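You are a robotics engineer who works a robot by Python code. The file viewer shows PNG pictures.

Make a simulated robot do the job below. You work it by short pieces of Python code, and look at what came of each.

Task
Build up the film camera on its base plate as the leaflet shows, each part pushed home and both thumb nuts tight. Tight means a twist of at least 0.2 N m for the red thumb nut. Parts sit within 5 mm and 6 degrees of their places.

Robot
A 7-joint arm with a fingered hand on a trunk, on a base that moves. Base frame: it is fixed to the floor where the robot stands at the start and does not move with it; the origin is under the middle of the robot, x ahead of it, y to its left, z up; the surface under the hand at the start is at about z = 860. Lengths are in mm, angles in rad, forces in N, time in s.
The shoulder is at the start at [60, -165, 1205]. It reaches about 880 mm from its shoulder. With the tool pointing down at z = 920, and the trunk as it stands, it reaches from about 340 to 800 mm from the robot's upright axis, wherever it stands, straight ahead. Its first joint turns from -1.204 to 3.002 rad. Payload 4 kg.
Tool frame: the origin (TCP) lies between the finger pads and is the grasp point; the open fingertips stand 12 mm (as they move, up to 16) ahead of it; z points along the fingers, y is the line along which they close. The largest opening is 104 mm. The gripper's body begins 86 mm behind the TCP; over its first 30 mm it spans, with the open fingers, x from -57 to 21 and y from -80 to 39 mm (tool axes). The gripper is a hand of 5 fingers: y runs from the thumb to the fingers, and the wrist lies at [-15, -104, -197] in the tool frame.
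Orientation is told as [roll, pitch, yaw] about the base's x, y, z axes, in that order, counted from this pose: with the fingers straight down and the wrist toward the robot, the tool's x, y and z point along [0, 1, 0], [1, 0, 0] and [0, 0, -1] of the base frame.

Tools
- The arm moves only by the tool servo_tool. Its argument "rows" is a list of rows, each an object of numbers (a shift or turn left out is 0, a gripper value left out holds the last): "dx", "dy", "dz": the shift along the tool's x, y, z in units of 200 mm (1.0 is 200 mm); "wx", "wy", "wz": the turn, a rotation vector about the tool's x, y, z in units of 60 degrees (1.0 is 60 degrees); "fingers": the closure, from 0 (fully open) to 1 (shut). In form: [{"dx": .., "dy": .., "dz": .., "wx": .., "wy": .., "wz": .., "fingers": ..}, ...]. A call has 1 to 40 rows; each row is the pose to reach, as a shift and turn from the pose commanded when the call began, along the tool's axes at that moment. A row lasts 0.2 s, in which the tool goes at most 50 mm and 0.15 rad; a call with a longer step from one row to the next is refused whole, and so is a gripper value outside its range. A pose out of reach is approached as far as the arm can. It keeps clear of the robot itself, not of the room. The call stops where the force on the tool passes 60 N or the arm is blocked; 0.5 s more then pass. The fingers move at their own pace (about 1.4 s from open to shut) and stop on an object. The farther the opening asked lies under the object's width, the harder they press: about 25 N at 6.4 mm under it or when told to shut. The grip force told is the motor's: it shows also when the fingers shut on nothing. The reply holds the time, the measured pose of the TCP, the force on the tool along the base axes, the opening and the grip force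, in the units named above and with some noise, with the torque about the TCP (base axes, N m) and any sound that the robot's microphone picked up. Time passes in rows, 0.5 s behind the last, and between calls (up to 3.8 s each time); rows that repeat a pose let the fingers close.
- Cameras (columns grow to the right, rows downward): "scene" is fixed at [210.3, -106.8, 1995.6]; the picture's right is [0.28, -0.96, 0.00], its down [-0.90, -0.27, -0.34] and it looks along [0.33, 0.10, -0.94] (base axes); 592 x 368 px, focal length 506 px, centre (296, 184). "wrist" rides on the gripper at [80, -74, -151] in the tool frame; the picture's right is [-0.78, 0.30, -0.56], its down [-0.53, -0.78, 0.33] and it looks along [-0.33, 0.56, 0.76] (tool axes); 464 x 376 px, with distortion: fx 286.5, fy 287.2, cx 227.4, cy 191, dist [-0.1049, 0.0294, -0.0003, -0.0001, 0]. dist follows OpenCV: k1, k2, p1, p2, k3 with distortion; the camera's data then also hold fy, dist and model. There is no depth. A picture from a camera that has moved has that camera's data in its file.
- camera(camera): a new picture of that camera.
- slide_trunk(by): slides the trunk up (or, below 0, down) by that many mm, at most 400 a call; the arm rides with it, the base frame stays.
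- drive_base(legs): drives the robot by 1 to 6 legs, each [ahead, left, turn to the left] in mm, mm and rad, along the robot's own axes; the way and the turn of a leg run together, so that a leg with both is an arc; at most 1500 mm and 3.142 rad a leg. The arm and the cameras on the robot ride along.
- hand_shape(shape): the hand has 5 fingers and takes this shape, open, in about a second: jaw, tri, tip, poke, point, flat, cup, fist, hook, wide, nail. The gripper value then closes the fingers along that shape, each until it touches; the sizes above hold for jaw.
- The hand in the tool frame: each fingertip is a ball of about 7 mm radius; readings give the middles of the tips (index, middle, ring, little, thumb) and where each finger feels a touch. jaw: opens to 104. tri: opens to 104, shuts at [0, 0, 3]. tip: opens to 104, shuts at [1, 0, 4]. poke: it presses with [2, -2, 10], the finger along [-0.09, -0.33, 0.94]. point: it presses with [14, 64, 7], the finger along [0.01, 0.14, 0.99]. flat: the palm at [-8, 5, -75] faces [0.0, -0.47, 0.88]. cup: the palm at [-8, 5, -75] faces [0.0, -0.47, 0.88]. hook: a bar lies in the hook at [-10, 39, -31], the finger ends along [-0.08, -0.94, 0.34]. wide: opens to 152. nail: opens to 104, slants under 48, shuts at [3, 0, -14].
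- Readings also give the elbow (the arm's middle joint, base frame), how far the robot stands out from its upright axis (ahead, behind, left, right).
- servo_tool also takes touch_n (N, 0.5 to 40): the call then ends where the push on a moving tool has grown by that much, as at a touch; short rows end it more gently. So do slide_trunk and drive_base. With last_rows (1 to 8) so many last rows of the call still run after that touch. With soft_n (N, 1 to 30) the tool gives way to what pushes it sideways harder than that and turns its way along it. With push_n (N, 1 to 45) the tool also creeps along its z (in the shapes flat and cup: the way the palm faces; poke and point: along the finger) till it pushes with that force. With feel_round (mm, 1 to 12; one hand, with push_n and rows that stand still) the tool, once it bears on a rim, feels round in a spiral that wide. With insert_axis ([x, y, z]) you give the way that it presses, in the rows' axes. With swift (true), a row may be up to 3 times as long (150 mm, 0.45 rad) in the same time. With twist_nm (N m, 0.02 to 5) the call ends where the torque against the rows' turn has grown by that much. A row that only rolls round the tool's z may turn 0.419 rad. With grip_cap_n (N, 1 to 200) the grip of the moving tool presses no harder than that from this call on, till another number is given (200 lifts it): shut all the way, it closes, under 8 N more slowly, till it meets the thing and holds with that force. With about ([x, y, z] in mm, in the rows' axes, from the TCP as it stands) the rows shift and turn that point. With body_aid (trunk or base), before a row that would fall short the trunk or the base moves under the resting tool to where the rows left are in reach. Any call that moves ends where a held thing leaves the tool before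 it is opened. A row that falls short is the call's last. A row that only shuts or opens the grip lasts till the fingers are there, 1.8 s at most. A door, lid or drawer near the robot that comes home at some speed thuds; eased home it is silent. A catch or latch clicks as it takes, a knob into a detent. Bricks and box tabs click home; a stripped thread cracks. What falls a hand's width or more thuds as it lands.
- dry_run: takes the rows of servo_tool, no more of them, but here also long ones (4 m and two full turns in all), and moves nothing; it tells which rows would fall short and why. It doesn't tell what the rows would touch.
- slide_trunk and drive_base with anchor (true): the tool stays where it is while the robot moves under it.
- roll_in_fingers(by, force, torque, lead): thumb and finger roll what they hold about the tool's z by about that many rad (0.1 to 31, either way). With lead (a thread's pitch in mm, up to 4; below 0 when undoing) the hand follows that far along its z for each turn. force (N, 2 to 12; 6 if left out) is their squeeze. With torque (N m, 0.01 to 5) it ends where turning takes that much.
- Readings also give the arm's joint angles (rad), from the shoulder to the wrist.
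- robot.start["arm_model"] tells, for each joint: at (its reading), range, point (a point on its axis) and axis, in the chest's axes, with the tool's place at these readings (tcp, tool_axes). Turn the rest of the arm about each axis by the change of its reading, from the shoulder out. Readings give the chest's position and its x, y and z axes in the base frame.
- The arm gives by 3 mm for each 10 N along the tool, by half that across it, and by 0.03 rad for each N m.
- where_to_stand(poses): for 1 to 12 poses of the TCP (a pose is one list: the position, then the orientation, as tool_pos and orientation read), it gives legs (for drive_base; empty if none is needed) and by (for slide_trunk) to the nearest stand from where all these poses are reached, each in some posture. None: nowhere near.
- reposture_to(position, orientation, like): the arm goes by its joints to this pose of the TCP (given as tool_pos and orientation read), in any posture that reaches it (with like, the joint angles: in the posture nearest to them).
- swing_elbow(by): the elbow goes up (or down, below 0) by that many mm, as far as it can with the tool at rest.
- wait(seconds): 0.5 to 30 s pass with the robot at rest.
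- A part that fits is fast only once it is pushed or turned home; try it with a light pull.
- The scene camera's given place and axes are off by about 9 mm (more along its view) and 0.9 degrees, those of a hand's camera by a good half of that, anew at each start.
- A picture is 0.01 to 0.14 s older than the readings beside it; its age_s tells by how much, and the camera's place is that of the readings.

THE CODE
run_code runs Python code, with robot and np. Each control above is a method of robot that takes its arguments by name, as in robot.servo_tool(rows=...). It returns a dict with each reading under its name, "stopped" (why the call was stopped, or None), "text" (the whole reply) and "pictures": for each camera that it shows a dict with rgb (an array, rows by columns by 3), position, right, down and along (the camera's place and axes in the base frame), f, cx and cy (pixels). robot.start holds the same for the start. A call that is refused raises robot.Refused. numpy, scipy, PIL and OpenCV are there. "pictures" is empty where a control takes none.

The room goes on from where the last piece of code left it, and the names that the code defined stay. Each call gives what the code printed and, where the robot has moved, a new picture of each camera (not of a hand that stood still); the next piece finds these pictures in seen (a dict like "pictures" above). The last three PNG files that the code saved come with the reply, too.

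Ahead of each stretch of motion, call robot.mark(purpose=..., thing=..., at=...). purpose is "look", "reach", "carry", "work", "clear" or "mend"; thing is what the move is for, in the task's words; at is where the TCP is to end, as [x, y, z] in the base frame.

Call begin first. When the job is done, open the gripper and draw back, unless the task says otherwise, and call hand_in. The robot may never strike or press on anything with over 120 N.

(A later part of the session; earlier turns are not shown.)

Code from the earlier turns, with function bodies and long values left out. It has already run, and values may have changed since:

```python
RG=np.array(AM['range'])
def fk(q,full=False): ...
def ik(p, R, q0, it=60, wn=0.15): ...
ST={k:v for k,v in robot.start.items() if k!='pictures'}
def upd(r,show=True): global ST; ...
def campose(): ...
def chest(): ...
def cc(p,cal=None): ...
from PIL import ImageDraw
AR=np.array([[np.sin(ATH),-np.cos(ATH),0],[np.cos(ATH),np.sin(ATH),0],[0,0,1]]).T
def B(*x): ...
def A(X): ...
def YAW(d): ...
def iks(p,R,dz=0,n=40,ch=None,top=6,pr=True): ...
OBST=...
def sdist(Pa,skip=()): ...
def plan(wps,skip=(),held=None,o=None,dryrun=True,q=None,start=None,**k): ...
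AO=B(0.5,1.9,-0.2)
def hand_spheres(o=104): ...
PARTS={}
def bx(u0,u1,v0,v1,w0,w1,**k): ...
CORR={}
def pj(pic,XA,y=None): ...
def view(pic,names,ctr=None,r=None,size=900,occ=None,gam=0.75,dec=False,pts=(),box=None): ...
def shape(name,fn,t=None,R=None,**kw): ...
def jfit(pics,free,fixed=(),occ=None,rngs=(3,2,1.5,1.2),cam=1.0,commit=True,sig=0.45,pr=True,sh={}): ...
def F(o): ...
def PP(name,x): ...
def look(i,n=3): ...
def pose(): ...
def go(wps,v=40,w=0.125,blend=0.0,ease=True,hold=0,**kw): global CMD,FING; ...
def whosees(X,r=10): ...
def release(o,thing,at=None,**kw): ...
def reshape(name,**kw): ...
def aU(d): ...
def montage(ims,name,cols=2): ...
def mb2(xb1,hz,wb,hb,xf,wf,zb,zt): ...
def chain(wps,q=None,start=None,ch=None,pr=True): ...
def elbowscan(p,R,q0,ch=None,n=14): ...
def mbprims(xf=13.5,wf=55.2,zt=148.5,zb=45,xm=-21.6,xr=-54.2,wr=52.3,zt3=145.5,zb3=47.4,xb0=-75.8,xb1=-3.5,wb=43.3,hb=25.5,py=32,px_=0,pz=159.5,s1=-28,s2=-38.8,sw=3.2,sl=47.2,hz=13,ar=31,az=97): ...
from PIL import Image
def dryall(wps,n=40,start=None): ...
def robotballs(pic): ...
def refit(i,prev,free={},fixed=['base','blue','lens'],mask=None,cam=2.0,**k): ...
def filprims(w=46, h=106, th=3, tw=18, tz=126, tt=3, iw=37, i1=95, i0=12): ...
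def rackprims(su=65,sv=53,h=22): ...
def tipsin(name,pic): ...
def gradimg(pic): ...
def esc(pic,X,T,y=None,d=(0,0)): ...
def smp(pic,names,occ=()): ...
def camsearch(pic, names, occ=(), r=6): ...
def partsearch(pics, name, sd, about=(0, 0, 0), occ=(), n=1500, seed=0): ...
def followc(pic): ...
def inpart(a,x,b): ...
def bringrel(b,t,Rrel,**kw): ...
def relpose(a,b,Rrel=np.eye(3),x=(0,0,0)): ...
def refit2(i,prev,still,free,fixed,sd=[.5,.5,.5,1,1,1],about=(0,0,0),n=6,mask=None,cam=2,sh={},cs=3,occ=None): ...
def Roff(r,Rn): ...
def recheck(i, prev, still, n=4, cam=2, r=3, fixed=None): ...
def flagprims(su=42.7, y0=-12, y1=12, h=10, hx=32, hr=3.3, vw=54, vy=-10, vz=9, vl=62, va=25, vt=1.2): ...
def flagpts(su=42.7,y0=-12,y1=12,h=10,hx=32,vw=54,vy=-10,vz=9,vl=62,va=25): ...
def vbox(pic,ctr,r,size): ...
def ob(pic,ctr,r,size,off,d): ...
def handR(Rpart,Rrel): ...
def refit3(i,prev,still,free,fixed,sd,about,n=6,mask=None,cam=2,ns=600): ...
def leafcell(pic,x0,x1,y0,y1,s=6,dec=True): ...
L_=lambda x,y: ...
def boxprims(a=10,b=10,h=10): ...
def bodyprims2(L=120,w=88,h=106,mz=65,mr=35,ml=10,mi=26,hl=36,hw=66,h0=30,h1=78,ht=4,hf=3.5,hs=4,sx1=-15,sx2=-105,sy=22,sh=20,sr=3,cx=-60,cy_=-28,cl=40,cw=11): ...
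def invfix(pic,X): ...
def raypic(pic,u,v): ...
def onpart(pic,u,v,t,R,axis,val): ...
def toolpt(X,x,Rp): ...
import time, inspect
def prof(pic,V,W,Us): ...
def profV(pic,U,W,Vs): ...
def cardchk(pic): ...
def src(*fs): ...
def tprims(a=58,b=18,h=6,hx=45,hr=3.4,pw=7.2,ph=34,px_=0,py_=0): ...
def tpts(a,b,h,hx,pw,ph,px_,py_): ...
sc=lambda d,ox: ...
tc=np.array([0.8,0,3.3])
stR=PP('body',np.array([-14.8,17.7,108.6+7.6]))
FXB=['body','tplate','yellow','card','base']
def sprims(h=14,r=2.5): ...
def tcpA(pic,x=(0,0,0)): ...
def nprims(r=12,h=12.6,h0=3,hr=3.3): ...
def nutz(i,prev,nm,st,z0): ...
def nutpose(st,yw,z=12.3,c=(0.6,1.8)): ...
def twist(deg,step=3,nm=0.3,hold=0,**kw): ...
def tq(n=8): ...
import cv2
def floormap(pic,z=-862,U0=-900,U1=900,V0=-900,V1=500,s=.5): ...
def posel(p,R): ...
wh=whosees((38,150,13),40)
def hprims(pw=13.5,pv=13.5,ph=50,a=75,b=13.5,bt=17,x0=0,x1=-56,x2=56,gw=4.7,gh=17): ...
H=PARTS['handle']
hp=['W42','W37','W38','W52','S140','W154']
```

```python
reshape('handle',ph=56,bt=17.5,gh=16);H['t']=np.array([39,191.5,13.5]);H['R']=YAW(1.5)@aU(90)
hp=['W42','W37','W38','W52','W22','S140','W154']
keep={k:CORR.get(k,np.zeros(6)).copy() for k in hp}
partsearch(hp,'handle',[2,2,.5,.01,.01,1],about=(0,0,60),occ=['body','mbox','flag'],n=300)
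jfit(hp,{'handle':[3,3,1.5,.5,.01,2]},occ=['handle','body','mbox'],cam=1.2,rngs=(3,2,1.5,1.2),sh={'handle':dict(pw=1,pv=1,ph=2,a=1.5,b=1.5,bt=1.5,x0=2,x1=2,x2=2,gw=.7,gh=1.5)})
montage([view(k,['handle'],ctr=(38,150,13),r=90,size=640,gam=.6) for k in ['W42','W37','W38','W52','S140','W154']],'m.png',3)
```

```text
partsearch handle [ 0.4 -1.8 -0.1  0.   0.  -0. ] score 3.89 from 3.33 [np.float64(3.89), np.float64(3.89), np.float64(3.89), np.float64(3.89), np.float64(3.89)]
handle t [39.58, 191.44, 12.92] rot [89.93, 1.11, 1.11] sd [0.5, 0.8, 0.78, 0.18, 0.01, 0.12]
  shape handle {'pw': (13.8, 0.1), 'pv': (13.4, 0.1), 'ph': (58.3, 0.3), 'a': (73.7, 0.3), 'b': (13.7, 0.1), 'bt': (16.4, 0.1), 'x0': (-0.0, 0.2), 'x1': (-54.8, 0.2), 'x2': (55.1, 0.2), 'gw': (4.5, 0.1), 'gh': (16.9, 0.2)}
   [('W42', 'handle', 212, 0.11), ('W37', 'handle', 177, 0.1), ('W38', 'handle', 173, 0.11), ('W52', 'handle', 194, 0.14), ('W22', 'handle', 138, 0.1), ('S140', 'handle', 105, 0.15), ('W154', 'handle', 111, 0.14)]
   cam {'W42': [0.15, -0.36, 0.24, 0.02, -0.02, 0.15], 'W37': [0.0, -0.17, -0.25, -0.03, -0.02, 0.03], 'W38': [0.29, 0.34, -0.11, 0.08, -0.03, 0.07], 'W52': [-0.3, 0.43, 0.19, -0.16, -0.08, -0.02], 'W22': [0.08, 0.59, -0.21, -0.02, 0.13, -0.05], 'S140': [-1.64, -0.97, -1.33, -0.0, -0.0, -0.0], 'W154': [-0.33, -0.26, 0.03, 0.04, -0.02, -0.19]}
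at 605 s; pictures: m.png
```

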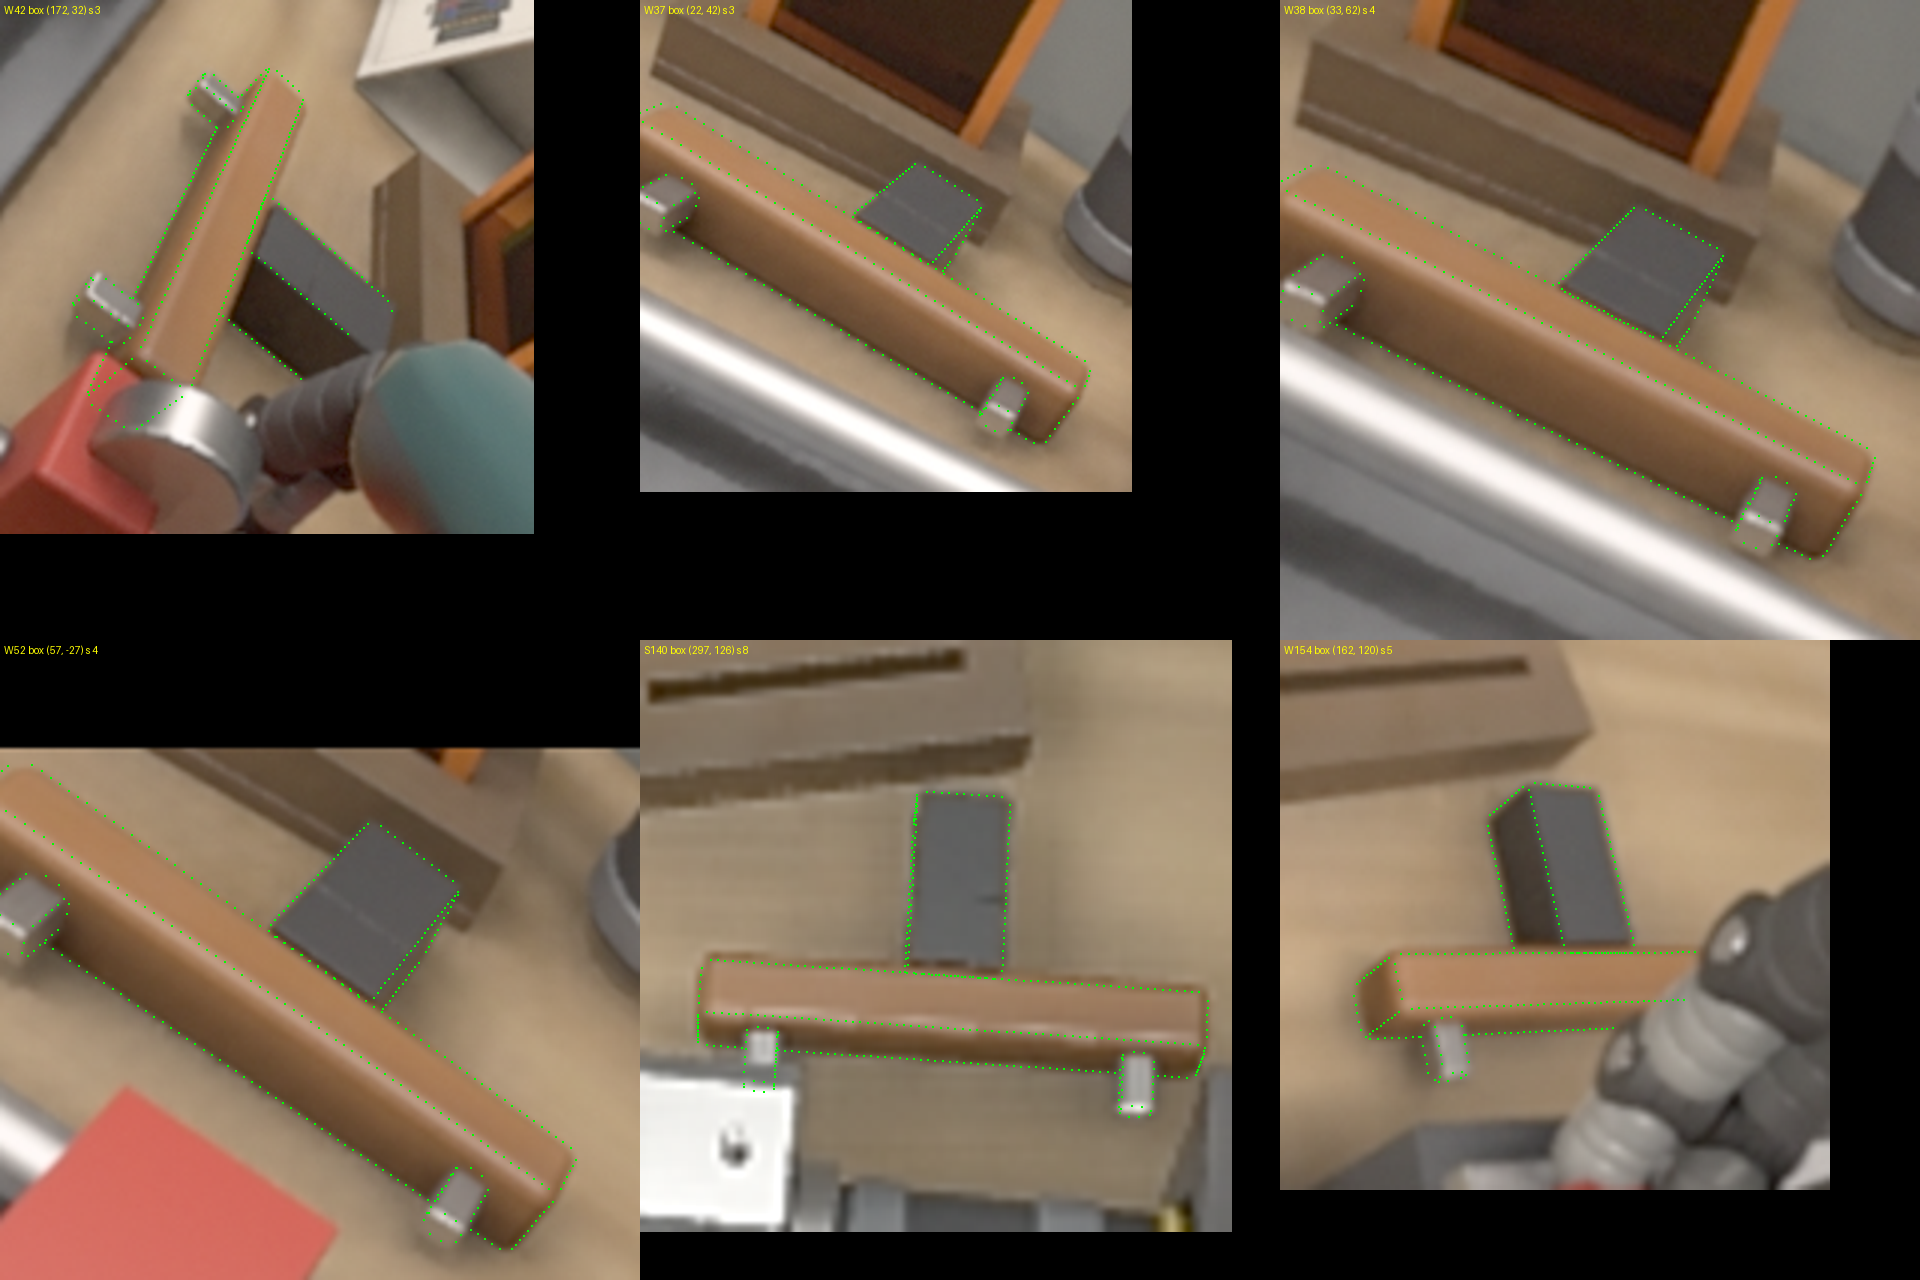

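```python
reshape('handle',pw=13.7,pv=13.6,ph=58.3,a=73.7,b=13.7,bt=16.4,x0=0,x1=-55,x2=55,gw=4.5,gh=16.9);H['t'][2]=13.6;H['R']=YAW(1.4)@aU(90)
OBST.pop('handle',None)
def obstg(name):
    P=PARTS[name]
    for q in [q for q in OBST if q.startswith(name+'#')]: del OBST[q]
    ax=P['R'][:,0];yaw=np.degrees(np.arctan2(ax[1],ax[0]))
    for i,pr in enumerate(P['prims']):
        if pr['t']!='box': continue
        X=pr['c']+(np.array([[a,b,c] for a in(-1,1) for b in(-1,1) for c in(-1,1)])*pr['h'])@pr['R'].T
        X=(P['t']+X@P['R'].T)@YAW(yaw);lo,hi=X.min(0),X.max(0);c=YAW(yaw)@((lo+hi)/2)
        OBST['%s#%d'%(name,i)]=np.array([c[0],c[1],yaw,hi[0]-lo[0],hi[1]-lo[1],lo[2],hi[2]])
obstg('handle')
N2=PARTS['nut2'];np_=['W60','W61','W47','W32','S140','W154']
partsearch(np_,'nut2',[3,3,.01,.01,.01,.01],n=200);jfit(np_,{'nut2':[3,3,.01,.01,.01,.01]},cam=1.2,rngs=(2,1.5,1.2))
print({k:OBST[k].round() for k in ('wall','table','ant2','leaf2')})
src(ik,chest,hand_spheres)
def chs(dU,dV,dz):
    c,Rc=chest();return c+AR@np.array([dU,dV,dz],float),Rc
def minclr(p,R,q,ch,o,skip=(),held=None):
    S=hand_spheres(o)
    if held is not None: S=np.r_[S,held]
    Pw=p+S[:,:3]@R.T;rr=S[:,3];c,Rc=ch;pts=c+fk(q,True)[2]@Rc.T
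    Pw=np.r_[Pw,np.linspace(pts[3],pts[5],7)[:-1],np.linspace(pts[1],pts[3],5)[1:-1]];rr=np.r_[rr,[65,55,50,45,45,48],[55,55,55]]
    b=min(((d-rr).min(),k,int((d-rr).argmin())) for k,d in sdist(A(Pw),skip).items());return b,A(pts[3])
def tryp(p,R,ch,q0,o=40,skip=(),held=None):
    c,Rc=ch;q,e1,e2=ik(Rc.T@(p-c),Rc.T@R,np.array(q0,float),it=60,wn=0.05)
    if e1>1 or e2>.01: return None
    m=np.minimum(q-RG[:,0],RG[:,1]-q);b,el=minclr(p,R,q,ch,o,skip,held);return q,m,b,el
for dU,dV,dz in ((300,60,-100),(350,60,-100),(350,100,-50),(350,100,-100),(400,60,-60),(400,80,0),(300,100,-150),(250,100,-150),(380,40,-150)):
    ch=chs(dU,dV,dz);print('stand',dU,dV,dz)
    for yw in (-25,0,20):
        R=handR(np.eye(3),YAW(yw));t=tryp(B(N2['t']+[0,0,11]),R,ch,[1.2,.5,-1,.8,0,-1,1.2],skip=('table',))
        print('   nut',yw,None if t is None else (t[0].round(2).tolist(),round(t[1].min(),2),(int(t[2][0]),)+t[2][1:],t[3].round().tolist()))
    for yw in (30,-30):
        R=handR(np.eye(3),YAW(yw));t=tryp(B(stR+[0,0,12]),R,ch,[1.2,.9,-1,2.2,.5,-1,1.0],o=24,skip=('tplate#0','body#0','body#5','body#6'))
        print('   stud',yw,None if t is None else (t[0].round(2).tolist(),round(t[1].min(),2),(int(t[2][0]),)+t[2][1:],t[3].round().tolist()))
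```

```text
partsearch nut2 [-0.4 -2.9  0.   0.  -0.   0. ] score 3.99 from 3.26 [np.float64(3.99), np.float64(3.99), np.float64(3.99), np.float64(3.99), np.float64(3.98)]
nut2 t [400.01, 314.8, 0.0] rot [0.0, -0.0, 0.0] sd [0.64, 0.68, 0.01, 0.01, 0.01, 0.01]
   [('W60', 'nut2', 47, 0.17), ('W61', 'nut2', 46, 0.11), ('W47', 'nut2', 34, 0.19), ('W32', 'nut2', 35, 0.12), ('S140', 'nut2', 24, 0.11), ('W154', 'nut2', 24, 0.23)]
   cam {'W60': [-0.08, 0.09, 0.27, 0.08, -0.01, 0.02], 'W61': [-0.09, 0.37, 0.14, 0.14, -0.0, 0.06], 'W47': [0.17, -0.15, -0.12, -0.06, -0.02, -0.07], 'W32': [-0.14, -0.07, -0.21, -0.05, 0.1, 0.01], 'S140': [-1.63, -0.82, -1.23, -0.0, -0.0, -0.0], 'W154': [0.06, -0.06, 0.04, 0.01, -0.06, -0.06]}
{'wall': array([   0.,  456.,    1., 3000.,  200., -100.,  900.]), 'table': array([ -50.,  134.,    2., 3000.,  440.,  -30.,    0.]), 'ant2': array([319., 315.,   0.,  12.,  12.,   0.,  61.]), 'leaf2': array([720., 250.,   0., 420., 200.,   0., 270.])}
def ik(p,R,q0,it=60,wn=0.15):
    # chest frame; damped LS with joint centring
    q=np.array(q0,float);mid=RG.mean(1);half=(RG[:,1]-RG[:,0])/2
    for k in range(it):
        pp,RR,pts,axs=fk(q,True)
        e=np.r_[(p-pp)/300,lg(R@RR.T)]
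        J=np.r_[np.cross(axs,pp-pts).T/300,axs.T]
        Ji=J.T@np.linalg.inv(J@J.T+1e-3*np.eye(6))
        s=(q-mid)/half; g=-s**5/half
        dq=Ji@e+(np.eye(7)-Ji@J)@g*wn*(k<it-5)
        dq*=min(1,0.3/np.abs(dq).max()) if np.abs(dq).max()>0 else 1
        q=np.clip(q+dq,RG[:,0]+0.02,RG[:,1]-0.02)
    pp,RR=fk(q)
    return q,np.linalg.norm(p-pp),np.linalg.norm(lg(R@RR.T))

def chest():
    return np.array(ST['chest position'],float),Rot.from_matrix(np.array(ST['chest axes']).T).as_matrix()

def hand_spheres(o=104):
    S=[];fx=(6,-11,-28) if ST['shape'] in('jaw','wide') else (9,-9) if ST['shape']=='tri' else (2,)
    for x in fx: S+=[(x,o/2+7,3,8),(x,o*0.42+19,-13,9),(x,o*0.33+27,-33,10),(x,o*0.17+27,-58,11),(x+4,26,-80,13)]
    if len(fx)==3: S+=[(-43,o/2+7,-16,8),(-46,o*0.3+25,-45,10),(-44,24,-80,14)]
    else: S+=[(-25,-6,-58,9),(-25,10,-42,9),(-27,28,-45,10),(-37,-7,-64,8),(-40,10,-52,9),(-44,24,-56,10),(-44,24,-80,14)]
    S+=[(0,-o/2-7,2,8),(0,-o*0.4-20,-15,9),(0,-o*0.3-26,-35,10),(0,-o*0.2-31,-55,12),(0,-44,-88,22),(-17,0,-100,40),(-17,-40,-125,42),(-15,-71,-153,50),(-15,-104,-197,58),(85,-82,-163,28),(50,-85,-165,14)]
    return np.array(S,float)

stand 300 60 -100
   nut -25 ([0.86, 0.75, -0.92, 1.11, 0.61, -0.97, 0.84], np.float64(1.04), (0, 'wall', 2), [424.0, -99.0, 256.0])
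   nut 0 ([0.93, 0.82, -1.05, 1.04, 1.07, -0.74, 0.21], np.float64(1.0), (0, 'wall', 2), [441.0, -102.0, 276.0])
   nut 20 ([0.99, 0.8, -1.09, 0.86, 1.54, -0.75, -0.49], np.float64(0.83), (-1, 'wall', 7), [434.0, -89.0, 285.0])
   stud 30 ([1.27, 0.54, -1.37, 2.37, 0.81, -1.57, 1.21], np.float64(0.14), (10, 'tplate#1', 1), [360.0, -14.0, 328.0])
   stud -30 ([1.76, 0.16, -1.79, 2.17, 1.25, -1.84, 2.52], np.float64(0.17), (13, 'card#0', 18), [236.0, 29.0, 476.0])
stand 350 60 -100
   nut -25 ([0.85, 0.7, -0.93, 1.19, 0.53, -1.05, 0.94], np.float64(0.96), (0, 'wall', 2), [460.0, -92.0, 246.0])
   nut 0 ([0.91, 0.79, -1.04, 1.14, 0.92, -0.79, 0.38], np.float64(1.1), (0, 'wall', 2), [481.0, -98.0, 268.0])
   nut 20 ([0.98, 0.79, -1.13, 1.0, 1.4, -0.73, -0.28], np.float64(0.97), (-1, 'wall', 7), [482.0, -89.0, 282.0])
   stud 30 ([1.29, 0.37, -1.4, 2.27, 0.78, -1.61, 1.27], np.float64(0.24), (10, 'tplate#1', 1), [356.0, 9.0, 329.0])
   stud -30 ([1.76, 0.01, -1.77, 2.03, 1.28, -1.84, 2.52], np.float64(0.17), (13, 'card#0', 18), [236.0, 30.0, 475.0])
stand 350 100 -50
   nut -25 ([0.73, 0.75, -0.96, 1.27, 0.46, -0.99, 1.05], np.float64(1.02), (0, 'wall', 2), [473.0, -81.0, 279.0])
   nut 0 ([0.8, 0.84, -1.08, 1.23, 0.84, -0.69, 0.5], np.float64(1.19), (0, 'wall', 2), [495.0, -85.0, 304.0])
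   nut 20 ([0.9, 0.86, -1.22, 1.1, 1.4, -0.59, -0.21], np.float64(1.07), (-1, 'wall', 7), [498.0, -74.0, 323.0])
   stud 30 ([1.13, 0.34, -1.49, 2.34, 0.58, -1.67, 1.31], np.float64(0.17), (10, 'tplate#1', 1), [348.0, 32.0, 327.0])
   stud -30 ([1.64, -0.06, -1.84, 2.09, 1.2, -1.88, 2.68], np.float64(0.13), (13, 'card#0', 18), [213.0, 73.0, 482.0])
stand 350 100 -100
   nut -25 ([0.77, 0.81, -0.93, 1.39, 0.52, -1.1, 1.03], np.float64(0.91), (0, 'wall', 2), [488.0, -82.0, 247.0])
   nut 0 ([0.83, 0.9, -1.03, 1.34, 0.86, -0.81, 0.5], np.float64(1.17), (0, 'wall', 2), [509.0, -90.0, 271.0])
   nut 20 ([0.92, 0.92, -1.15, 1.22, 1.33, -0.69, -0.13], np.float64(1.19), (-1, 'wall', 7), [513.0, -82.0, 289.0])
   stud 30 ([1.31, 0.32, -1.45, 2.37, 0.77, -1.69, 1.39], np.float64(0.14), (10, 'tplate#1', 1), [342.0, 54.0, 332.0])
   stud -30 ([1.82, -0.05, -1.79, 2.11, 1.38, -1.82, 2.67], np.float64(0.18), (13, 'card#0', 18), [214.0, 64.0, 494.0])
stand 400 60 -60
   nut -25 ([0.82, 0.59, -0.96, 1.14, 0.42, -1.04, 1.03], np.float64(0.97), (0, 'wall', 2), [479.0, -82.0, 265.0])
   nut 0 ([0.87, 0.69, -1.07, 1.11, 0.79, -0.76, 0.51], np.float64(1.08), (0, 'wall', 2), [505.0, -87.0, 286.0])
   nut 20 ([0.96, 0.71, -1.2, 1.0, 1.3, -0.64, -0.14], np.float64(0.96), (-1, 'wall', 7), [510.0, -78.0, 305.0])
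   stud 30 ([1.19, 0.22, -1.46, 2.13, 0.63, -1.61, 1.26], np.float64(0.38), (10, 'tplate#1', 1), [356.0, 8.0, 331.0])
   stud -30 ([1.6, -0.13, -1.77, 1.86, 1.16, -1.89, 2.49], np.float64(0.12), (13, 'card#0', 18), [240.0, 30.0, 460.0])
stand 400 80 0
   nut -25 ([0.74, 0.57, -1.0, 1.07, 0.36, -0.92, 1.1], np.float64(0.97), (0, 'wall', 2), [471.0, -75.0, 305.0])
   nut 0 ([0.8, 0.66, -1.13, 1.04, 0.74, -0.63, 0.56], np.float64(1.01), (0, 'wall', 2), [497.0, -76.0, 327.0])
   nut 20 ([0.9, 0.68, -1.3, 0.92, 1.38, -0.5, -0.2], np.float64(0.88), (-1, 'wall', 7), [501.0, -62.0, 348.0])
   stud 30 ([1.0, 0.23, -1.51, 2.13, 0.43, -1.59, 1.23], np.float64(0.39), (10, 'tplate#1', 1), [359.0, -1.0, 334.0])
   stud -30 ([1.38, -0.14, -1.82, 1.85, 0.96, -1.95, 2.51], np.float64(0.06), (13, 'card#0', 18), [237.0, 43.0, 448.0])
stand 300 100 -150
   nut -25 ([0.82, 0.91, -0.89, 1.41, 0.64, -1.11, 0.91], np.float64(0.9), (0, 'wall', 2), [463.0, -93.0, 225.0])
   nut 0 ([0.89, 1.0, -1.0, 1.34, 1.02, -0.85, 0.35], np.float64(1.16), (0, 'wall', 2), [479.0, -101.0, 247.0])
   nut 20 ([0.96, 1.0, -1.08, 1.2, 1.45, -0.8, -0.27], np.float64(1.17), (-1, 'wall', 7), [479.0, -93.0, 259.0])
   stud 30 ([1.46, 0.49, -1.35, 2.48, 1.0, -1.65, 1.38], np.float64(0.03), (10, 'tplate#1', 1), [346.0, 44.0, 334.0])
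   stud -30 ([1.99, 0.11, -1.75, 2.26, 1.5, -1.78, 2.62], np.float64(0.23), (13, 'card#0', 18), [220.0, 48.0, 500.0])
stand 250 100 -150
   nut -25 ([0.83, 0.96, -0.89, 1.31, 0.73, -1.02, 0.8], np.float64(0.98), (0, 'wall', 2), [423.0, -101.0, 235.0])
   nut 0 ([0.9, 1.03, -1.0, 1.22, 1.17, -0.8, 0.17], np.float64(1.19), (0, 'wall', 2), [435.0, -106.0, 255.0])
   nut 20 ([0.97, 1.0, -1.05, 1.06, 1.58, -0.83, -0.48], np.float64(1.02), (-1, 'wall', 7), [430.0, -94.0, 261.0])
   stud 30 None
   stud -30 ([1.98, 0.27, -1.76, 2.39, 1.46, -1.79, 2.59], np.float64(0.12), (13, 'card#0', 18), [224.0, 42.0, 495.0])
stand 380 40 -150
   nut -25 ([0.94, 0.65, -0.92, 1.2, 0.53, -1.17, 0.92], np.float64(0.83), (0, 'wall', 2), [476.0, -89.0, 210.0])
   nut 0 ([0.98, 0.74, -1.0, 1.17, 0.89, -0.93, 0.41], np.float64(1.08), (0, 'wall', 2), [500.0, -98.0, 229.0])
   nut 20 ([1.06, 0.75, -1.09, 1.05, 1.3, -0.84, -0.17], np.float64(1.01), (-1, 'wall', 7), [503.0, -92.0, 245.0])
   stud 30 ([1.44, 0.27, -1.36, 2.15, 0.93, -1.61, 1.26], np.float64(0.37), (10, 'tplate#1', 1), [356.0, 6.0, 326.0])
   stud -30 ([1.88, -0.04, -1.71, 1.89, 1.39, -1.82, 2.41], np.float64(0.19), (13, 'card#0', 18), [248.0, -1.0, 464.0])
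at 605 s; pictures: none, as the robot has not moved
```

```python
def grid(pic,pts,box=None,ctr=None,r=None,size=900): return view(pic,['nut2'],ctr=ctr,r=r,size=size,gam=.55,pts=pts,box=box)
P_=[(u,v,0) for u in (250,320,400,450) for v in (355,365,375)]
montage([grid(k,P_,ctr=(380,330,10),r=150,size=640) for k in ('W60','W47','W32','W66','S140','W154')],'m.png',3)
```

```text
at 605 s; pictures: m.png
```

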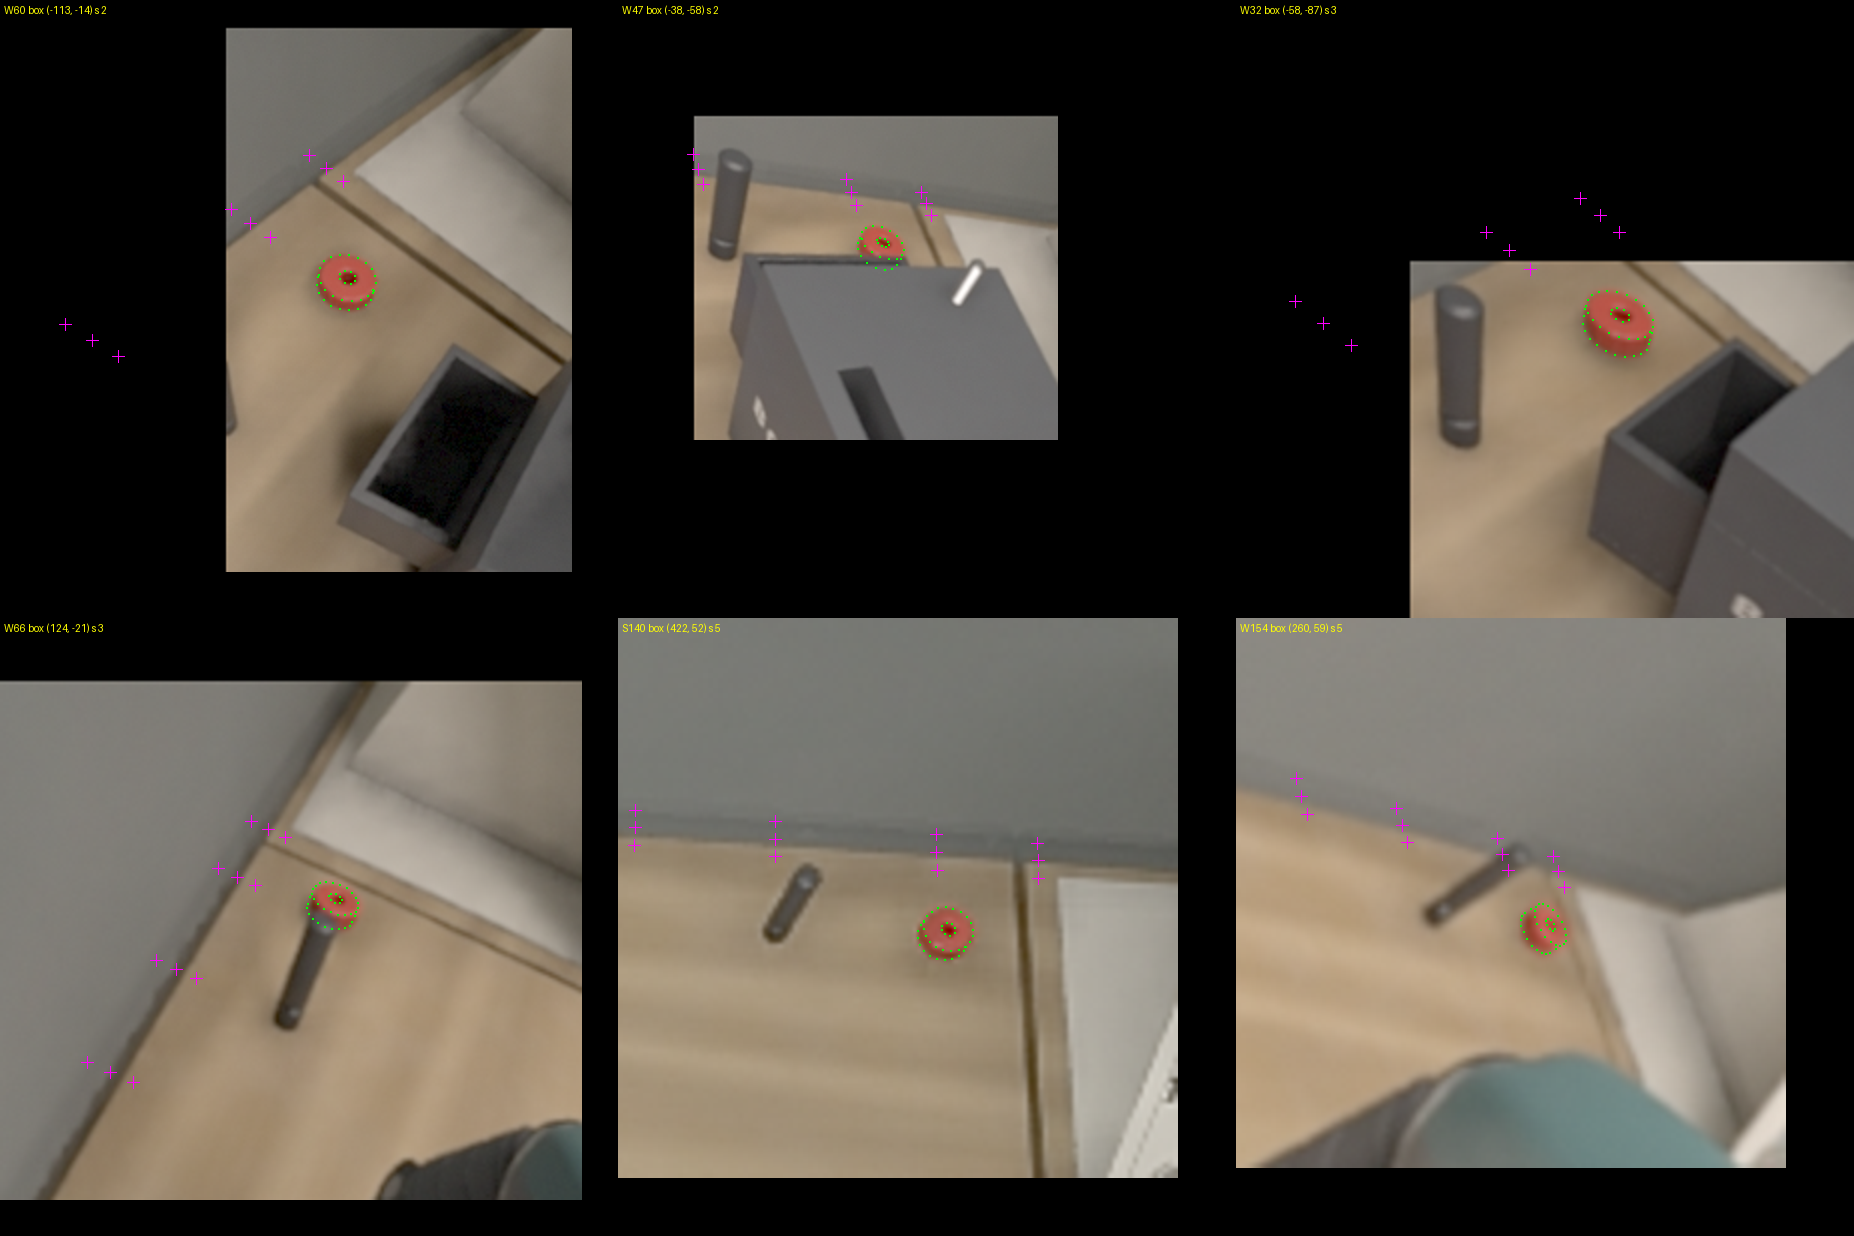

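```python
OBST['wall']=np.array([0,455.5,1,3000,200,-100,900.])
hS=PP('tplate',np.array([0,0,7.6]));print(hS)
def tryall(p,R,ch,o,skip=(),held=None,n=14):
    out=[]
    for q in iks(p,R,ch=ch,n=n,pr=False):
        m=np.minimum(q-RG[:,0],RG[:,1]-q);b,el=minclr(p,R,q,ch,o,skip,held);out.append((q.round(2).tolist(),round(float(m.min()),2),(int(b[0]),)+b[1:],el.round().tolist()))
    return out
gH=np.array([0,0,38.0]);tct=np.array([0,0,3.5])
t0=time.time()
for st in ((0,0,30),(135,0,30),(300,60,30)):
    ch=chs(*st);print('STAND',st)
    for yw in (90,-90):
      for a in (0,15):
        Rp=handR(YAW(1.4),aU(a)@YAW(yw));Rrel=(AR@H['R']).T@Rp
        pp_=B(PP('handle',gH)+[0,0,2])-Rp@tct
        o=tryall(pp_,Rp,ch,44,skip=('table','handle#0'));print(' pick yaw',yw,'a',a,o[:1])
        for fl in (0,180):
            Rq=AR@YAW(fl)@Rrel;pq=B(hS+gH)-Rq@tct
            o=tryall(pq,Rq,ch,40,skip=('tplate#1',));print('     place',fl,o[:2])
print(time.time()-t0)
```

```text
[-59.4   17.61 184.5 ]
STAND (0, 0, 30)
 pick yaw 90 a 0 []
     place 0 []
     place 180 [([-0.36, 0.28, -0.43, 2.01, 1.65, 1.15, 0.01], 0.51, (-10, 'card#0', 11), [-10.0, -463.0, 230.0]), ([0.31, 0.77, -1.34, 2.01, -1.01, -1.91, -2.89], 0.1, (-10, 'card#0', 11), [127.0, -281.0, 301.0])]
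 pick yaw 90 a 15 [([0.69, 0.63, -0.7, 0.7, 1.69, -1.18, -2.09], 0.67, (-36, 'mbox#1', 26), [94.0, -173.0, 337.0])]
     place 0 []
     place 180 [([-0.36, 0.25, -0.39, 2.16, 1.94, 1.19, -0.43], 0.35, (-2, 'card#0', 11), [-20.0, -465.0, 228.0]), ([-0.44, 0.04, -0.25, 2.16, -1.27, -0.97, 2.63], 0.35, (-2, 'card#0', 11), [-88.0, -490.0, 228.0])]
 pick yaw -90 a 0 [([1.19, 0.5, -2.02, 0.99, -2.1, 1.28, -0.75], 0.55, (3, 'handle#1', 6), [50.0, -81.0, 423.0])]
     place 0 []
     place 180 [([-0.08, 1.29, -0.86, 2.03, 1.11, 0.65, -1.86], 0.49, (7, 'nut1#0', 1), [227.0, -359.0, 435.0]), ([-0.48, 1.06, -0.31, 2.03, 0.63, 0.43, -1.49], 0.49, (7, 'nut1#0', 1), [198.0, -425.0, 383.0])]
 pick yaw -90 a 15 [([0.7, 0.62, -1.16, 1.22, 0.28, -1.43, 2.39], 0.58, (-23, 'tplate#1', 33), [85.0, -172.0, 330.0])]
     place 0 []
     place 180 [([-0.53, 1.12, -0.17, 2.15, 0.56, 0.12, -1.17], 0.36, (9, 'nut1#0', 0), [210.0, -422.0, 405.0]), ([0.0, 1.41, -0.88, 2.15, 1.41, 0.42, -1.88], 0.36, (9, 'nut1#0', 0), [237.0, -349.0, 475.0])]
STAND (135, 0, 30)
 pick yaw 90 a 0 [([0.79, 0.41, -0.78, 0.67, 1.51, -1.27, -1.71], 0.63, (-21, 'flag#1', 32), [160.0, -128.0, 331.0])]
     place 0 []
     place 180 [([-0.17, 0.12, -0.78, 1.83, 1.54, 1.44, -0.06], 0.52, (-10, 'card#0', 11), [65.0, -408.0, 208.0])]
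 pick yaw 90 a 15 [([0.83, 0.66, -1.27, 1.02, -1.22, 0.8, 1.37], 0.99, (-36, 'mbox#1', 26), [232.0, -153.0, 360.0])]
     place 0 [([1.13, 0.28, -1.63, 0.55, -0.57, 1.99, 2.36], 0.02, (9, 'nut1#0', 5), [113.0, -64.0, 402.0])]
     place 180 [([-0.19, 0.07, -0.75, 1.98, 1.74, 1.46, -0.42], 0.47, (-2, 'card#0', 11), [50.0, -413.0, 208.0]), ([-0.26, -0.01, -0.67, 1.98, -1.47, -1.35, 2.71], 0.29, (-2, 'card#0', 11), [25.0, -435.0, 212.0])]
 pick yaw -90 a 0 [([1.19, 0.24, -2.04, 0.93, -2.02, 1.41, -0.62], 0.53, (3, 'handle#1', 6), [101.0, -57.0, 412.0])]
     place 0 []
     place 180 [([-0.35, 0.62, -0.43, 2.12, 0.22, 0.05, -1.43], 0.39, (7, 'nut1#0', 1), [229.0, -443.0, 273.0]), ([-0.02, 0.92, -0.9, 2.12, 1.55, 0.43, -2.57], 0.39, (7, 'nut1#0', 1), [300.0, -355.0, 326.0])]
 pick yaw -90 a 15 [([1.2, 0.32, -2.1, 1.17, -2.24, 1.35, -0.24], 0.46, (-8, 'body#0', 25), [128.0, -61.0, 418.0])]
     place 0 []
     place 180 [([-0.35, 0.54, -0.31, 2.25, 0.64, -0.36, -1.68], 0.26, (9, 'nut1#0', 0), [210.0, -446.0, 262.0]), ([-0.27, 0.71, -0.45, 2.25, 0.19, -0.28, -1.13], 0.26, (9, 'nut1#0', 0), [255.0, -415.0, 286.0])]
STAND (300, 60, 30)
 pick yaw 90 a 0 [([0.84, 0.43, -1.33, 1.12, 1.64, -0.88, -1.21], 0.83, (-10, 'mbox#1', 26), [326.0, -64.0, 337.0])]
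     place 0 [([0.94, 0.04, -1.37, 0.6, -0.64, 1.85, 2.7], 0.15, (2, 'flag#1', 30), [197.0, -27.0, 347.0]), ([0.81, -0.02, -0.9, 0.6, 2.07, -1.97, -0.34], 0.04, (-6, 'flag#1', 30), [181.0, -49.0, 320.0])]
     place 180 [([-0.13, -0.21, -1.06, 1.48, 1.36, 1.7, -0.03], 0.19, (-10, 'card#0', 11), [118.0, -336.0, 217.0])]
 pick yaw 90 a 15 [([0.78, 0.54, -1.36, 1.35, -1.75, 0.63, 2.03], 0.94, (-36, 'mbox#1', 26), [360.0, -88.0, 332.0])]
     place 0 [([0.99, 0.16, -1.38, 0.88, -0.75, 1.66, 2.66], 0.34, (9, 'nut1#0', 5), [238.0, -19.0, 362.0]), ([0.8, 0.08, -0.9, 0.88, 1.96, -1.84, -0.35], 0.16, (-3, 'flag#1', 30), [213.0, -52.0, 316.0])]
     place 180 [([-0.16, -0.24, -1.05, 1.63, 1.5, 1.7, -0.32], 0.16, (-2, 'card#0', 11), [108.0, -346.0, 221.0]), ([-0.17, -0.24, -1.04, 1.63, -1.65, -1.69, 2.82], 0.16, (-2, 'card#0', 11), [106.0, -350.0, 222.0])]
 pick yaw -90 a 0 [([1.14, -0.06, -2.04, 0.9, -1.96, 1.57, -0.4], 0.34, (3, 'handle#1', 6), [164.0, -0.0, 397.0])]
     place 0 []
     place 180 [([-0.47, 0.12, -0.64, 2.09, 0.22, -0.08, -1.98], 0.42, (7, 'nut1#0', 1), [233.0, -443.0, 235.0]), ([-0.44, 0.15, -0.67, 2.09, -0.32, -0.08, -1.41], 0.42, (7, 'nut1#0', 1), [244.0, -435.0, 233.0])]
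 pick yaw -90 a 15 [([1.15, -0.01, -2.1, 1.12, -2.15, 1.54, -0.06], 0.39, (-8, 'body#0', 25), [181.0, 2.0, 398.0])]
     place 0 []
     place 180 [([-0.29, 0.25, -0.8, 2.22, -0.37, -0.51, -1.08], 0.29, (9, 'nut1#0', 0), [276.0, -384.0, 222.0]), ([0.43, 0.55, -1.52, 2.22, -0.78, -0.97, -0.12], 0.29, (9, 'nut1#0', 0), [365.0, -177.0, 273.0])]
20.14088487625122
at 605 s; pictures: none, as the robot has not moved
```

```python
for st in ((0,0,0),(0,0,35),(0,50,35),(80,0,35),(80,50,35),(135,50,35)):
    ch=chs(*st);print('STAND',st)
    for a in (0,6):
        Rp=handR(YAW(1.4),aU(a)@YAW(-90));pp_=B(PP('handle',gH)+[0,0,2])-Rp@tct
        for q0 in ([.7,.62,-1.16,1.22,.28,-1.43,2.39],[1.0,.6,-1.7,1.0,.8,-1.3,2.4]):
            t=tryp(pp_,Rp,ch,q0,o=44,skip=('table','handle#0','handle#1','handle#2','handle#3','rack#0'))
            print('   a',a,None if t is None else (t[0].round(2).tolist(),round(float(t[1].min()),2),(int(t[2][0]),)+t[2][1:],t[3].round().tolist()))
ch=chs(300,90,0)
for yw in (-35,-45):
    R=handR(np.eye(3),YAW(yw));t=tryp(B(N2['t']+[0,0,11]),R,ch,[1.2,.5,-1,.8,0,-1,1.2],o=34,skip=('table',));print(yw,t)
```

```text
STAND (0, 0, 0)
   a 0 ([0.83, 0.56, -1.16, 1.1, 0.46, -1.6, 2.12], 0.4, (6, 'tplate#1', 32), [67.0, -138.0, 319.0])
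   a 0 ([1.07, 0.59, -1.64, 1.1, 0.8, -1.48, 2.3], 0.53, (25, 'tplate#1', 32), [76.0, -107.0, 373.0])
   a 6 ([0.77, 0.6, -1.13, 1.2, 0.39, -1.57, 2.21], 0.44, (1, 'tplate#1', 33), [80.0, -154.0, 313.0])
   a 6 ([1.04, 0.64, -1.63, 1.2, 0.71, -1.45, 2.41], 0.56, (10, 'tplate#1', 33), [91.0, -119.0, 370.0])
STAND (0, 0, 35)
   a 0 ([0.8, 0.5, -1.16, 0.97, 0.43, -1.51, 2.12], 0.49, (9, 'tplate#1', 32), [49.0, -137.0, 341.0])
   a 0 ([1.01, 0.53, -1.64, 0.97, 0.78, -1.4, 2.29], 0.61, (27, 'tplate#1', 32), [57.0, -107.0, 388.0])
   a 6 ([0.75, 0.54, -1.14, 1.08, 0.36, -1.48, 2.22], 0.52, (1, 'tplate#1', 33), [64.0, -153.0, 335.0])
   a 6 ([0.99, 0.58, -1.62, 1.08, 0.69, -1.37, 2.41], 0.59, (11, 'tplate#1', 33), [74.0, -118.0, 386.0])
STAND (0, 50, 35)
   a 0 ([0.7, 0.62, -1.16, 1.24, 0.42, -1.6, 2.22], 0.41, (16, 'tplate#1', 32), [86.0, -121.0, 336.0])
   a 0 ([0.98, 0.66, -1.65, 1.24, 0.74, -1.47, 2.41], 0.54, (33, 'tplate#1', 33), [95.0, -81.0, 391.0])
   a 6 ([0.65, 0.66, -1.13, 1.32, 0.35, -1.56, 2.3], 0.45, (5, 'tplate#1', 33), [96.0, -137.0, 332.0])
   a 6 ([0.94, 0.7, -1.63, 1.32, 0.64, -1.44, 2.52], 0.48, (16, 'tplate#1', 33), [107.0, -93.0, 389.0])
STAND (80, 0, 35)
   a 0 ([0.81, 0.36, -1.18, 0.97, 0.4, -1.61, 2.2], 0.4, (15, 'tplate#1', 32), [86.0, -124.0, 331.0])
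   a 0 ([1.02, 0.39, -1.64, 0.97, 0.78, -1.5, 2.38], 0.51, (31, 'tplate#1', 33), [94.0, -91.0, 379.0])
   a 6 ([0.76, 0.41, -1.15, 1.08, 0.32, -1.59, 2.29], 0.42, (5, 'tplate#1', 33), [100.0, -138.0, 323.0])
   a 6 ([0.99, 0.44, -1.63, 1.08, 0.69, -1.48, 2.49], 0.51, (14, 'tplate#1', 33), [111.0, -101.0, 376.0])
STAND (80, 50, 35)
   a 0 ([0.72, 0.48, -1.18, 1.23, 0.39, -1.71, 2.3], 0.3, (19, 'body#5', 32), [122.0, -104.0, 321.0])
   a 0 ([0.98, 0.51, -1.66, 1.23, 0.75, -1.57, 2.51], 0.44, (37, 'tplate#1', 33), [132.0, -60.0, 378.0])
   a 6 ([0.66, 0.51, -1.15, 1.31, 0.31, -1.68, 2.37], 0.33, (8, 'body#5', 32), [132.0, -119.0, 314.0])
   a 6 ([0.95, 0.55, -1.64, 1.31, 0.65, -1.55, 2.61], 0.39, (20, 'tplate#1', 33), [144.0, -71.0, 374.0])
STAND (135, 50, 35)
   a 0 ([0.73, 0.36, -1.19, 1.19, 0.37, -1.76, 2.34], 0.25, (10, 'flag#1', 28), [141.0, -92.0, 313.0])
   a 0 ([0.98, 0.4, -1.66, 1.19, 0.76, -1.63, 2.56], 0.38, (40, 'tplate#1', 33), [150.0, -47.0, 370.0])
   a 6 ([0.68, 0.39, -1.17, 1.27, 0.28, -1.74, 2.42], 0.27, (8, 'flag#1', 29), [151.0, -106.0, 304.0])
   a 6 ([0.95, 0.43, -1.64, 1.27, 0.66, -1.62, 2.66], 0.35, (21, 'body#0', 25), [162.0, -57.0, 364.0])
-35 (array([ 0.73,  0.66, -0.94,  0.98,  0.41, -0.88,  1.12]), array([1.88, 1.06, 1.62, 0.95, 2.45, 1.12, 1.88]), (np.float64(1.4467689188315944), 'wall', 2), array([398.56, -77.97, 315.65]))
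-45 (array([ 0.74,  0.61, -0.91,  0.95,  0.33, -1.  ,  1.28]), array([1.89, 1.01, 1.65, 0.92, 2.53, 1.01, 1.72]), (np.float64(4.633564592483651), 'wall', 2), array([384.55, -69.7 , 310.86]))
at 605 s; pictures: none, as the robot has not moved
```

```python
p0,R0=campose();Rn=handR(np.eye(3),YAW(-45));pre=B([100,190,215])
wps=[(p0+[0,0,45],R0,F(42)),(B([-60,70,272]),Rn,F(60)),(pre,Rn,F(80))]
FING=F(40);ps,qs=plan(wps,blend=2.2,skip=('nut1#0','tplate#0'));FING=1.0
def sweep(p,R,q,dB,o,held=None,n=8,skip=()):
    out=[]
    for s in np.linspace(0,1,n):
        d=np.array(dB,float)*s;b,el=minclr(p+AR@d,R,q,chs(*d),o,skip,held);out.append((int(b[0]),b[1],b[2]))
    print('sweep',out,'elbow end',el.round())
sweep(pre,Rn,qs[-1],(300,90,0),104)
pn=B(N2['t']+[0,0,7.8])-Rn@tc
old=ST['chest position'];ST['chest position']=(np.array(old)+AR@[300,90,0]).tolist()
try: plan([(pn+AR@[0,-14,80],Rn,F(36)),(pn+AR@[0,-4,30],Rn,F(34)),(pn,Rn,F(34))],start=(pre+AR@[300,90,0],Rn),q=qs[-1],o=34,skip=('table',))
finally: ST['chest position']=old
```

```text
rows 11 err 26.3 q [0.94, 0.95, -0.96, 1.55, 0.6, -1.44, 1.29] margin [1.7, 1.13, 1.61, 0.21, 2.26, 0.02, 1.38] elbowA [ 170.21 -185.77  399.23]
clear: [('tplate#1', 7, 'row0', 's5'), ('body#6', 15, 'row0', 's0'), ('body#0', 20, 'row0', 's5'), ('yellow#0', 25, 'row0', 's17'), ('card#0', 36, 'row0', 's17')]
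every row is in reach

sweep [(100, 'mbox#1', 17), (96, 'wall', 2), (83, 'wall', 2), (71, 'wall', 2), (59, 'wall', 2), (47, 'wall', 2), (35, 'wall', 2), (23, 'wall', 2)] elbow end [470. -96. 399.]
rows 7 err 0.0 q [0.8, 0.64, -1.07, 0.95, 0.41, -0.98, 1.35] margin [1.95, 1.05, 1.5, 0.92, 2.28, 0.59, 1.65] elbowA [393.14 -63.47 325.51]
clear: [('wall', 5, 'row6', 's2'), ('ant2', 41, 'row6', 's20'), ('leaf2', 47, 'row6', 's16'), ('flag#1', 134, 'row6', 's31'), ('mbox#0', 165, 'row6', 's32')]
at 605 s; pictures: scene, wrist
```

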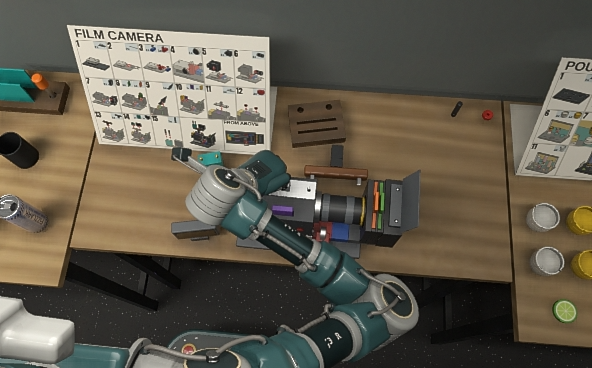

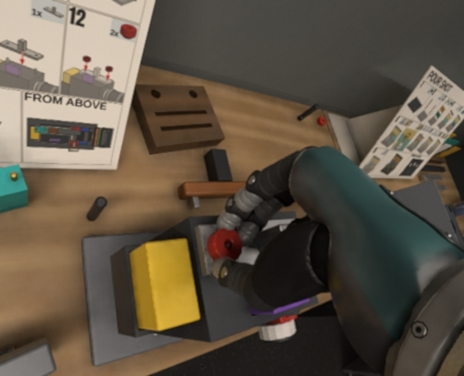

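```python
release(36,'red thumb nut',at=pose()[0]+[0,0,45],grip_cap_n=8)
p0,R0=campose();Ra=handR(np.eye(3),YAW(-18));Rb=handR(np.eye(3),YAW(-28));pre=B([100,150,235])
wps=[(p0+[0,0,44],handR(np.eye(3),YAW(-22)),F(40)),(B([-55,65,268]),Ra,F(60)),(pre,Rb,F(90))]
ps,qs=plan(wps,blend=2.2,skip=('nut1#0','tplate#0'));sweep(pre,Rb,qs[-1],(300,90,0),104)
robot.mark(purpose='reach',thing='red thumb nut',at=pn.round().tolist())
go(wps,blend=2.2)
upd(robot.hand_shape(shape='tip'));FING=0
print('elbow',A(np.array(ST['elbow'])))
pics=look(155,3);CORR['S155']=CORR['S140'].copy()
jfit(['S155'],{'tplate':[1,1,.01,.01,.01,1],'nut1':[.3,.3,1,.01,.01,.01]},fixed=['body','yellow','base','card'],cam=3,rngs=(1.5,1.2),commit=False)
montage([view('S155',['tplate','nut1','card'],ctr=(-60,0,180),r=110,size=800)],'m.png',1)
```

```text
t 607.7 pos [512.7, 66.4, 1061.2] ori [  0.11   0.06 -22.75] F [1.0, 0.6, -0.1] T [-0.01, -0.02, 0.02] open 36.9 grip 0.1 | stop: None 
  tips [[9.3, 25.5, 4.0], [-9.2, 24.5, 3.6], [-25.6, -6.7, -57.0], [-35.8, -7.9, -63.2], [0.1, -26.8, 3.0]]
rows 11 err 0.0 q [0.68, 1.07, -0.66, 1.76, 0.68, -1.36, 0.99] margin [1.68, 1.15, 1.75, 0.17, 2.19, 0.05, 1.54] elbowA [ 195.03 -239.05  390.41]
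clear: [('tplate#1', 8, 'row0', 's6'), ('body#6', 12, 'row0', 's0'), ('body#0', 18, 'row0', 's5'), ('yellow#0', 22, 'row0', 's17'), ('card#0', 35, 'row0', 's17')]
every row is in reach

sweep [(64, 'mbox#1', 17), (65, 'flag#1', 18), (58, 'flag#1', 18), (71, 'flag#1', 18), (90, 'wall', 1), (78, 'wall', 1), (66, 'wall', 1), (53, 'leaf2', 15)] elbow end [ 495. -149.  390.]
t 610.4 pos [683.2, -109.5, 1099.9] ori [ -0.17  -0.06 -17.7 ] F [-0.1, 0.4, 0.3] T [0.02, -0.03, 0.02] open 89.0 grip 0.0 | stop: None 
  atA [100.37 147.45 237.19] errA [ 0.37 -2.55  2.19] [ 0.02 -0.13 -0.9 ] FA [-0.41 -0.02  0.3 ] q [0.604, 1.012, -0.524, 1.78, 0.618, -1.426, 0.948]
t 611.3 pos [682.8, -109.5, 1099.7] ori [ -0.17  -0.17 -17.7 ] F [-0.2, 0.1, 0.2] T [0.02, -0.01, 0.0] open 97.8 grip 0.1 | stop: None 
elbow [ 183.37 -243.15  370.3 ]
tplate t [-58.98, 17.57, 176.9] rot [-0.0, 0.0, -0.64] sd [0.22, 0.2, 0.01, 0.01, 0.01, 0.27]
nut1 t [-104.91, 17.71, 184.62] rot [0.0, -0.0, 0.0] sd [0.25, 0.27, 0.86, 0.01, 0.01, 0.01]
   [('S155', 'tplate', 97, 0.2), ('S155', 'nut1', 28, 0.38), ('S155', 'body', 188, 0.22), ('S155', 'yellow', 35, 0.28), ('S155', 'base', 154, 0.29), ('S155', 'card', 26, 0.41)]
   cam {'S155': [-1.72, -0.08, -2.63, -0.0, 0.0, -0.0]}
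at 614 s; pictures: scene, wrist, m.png
```

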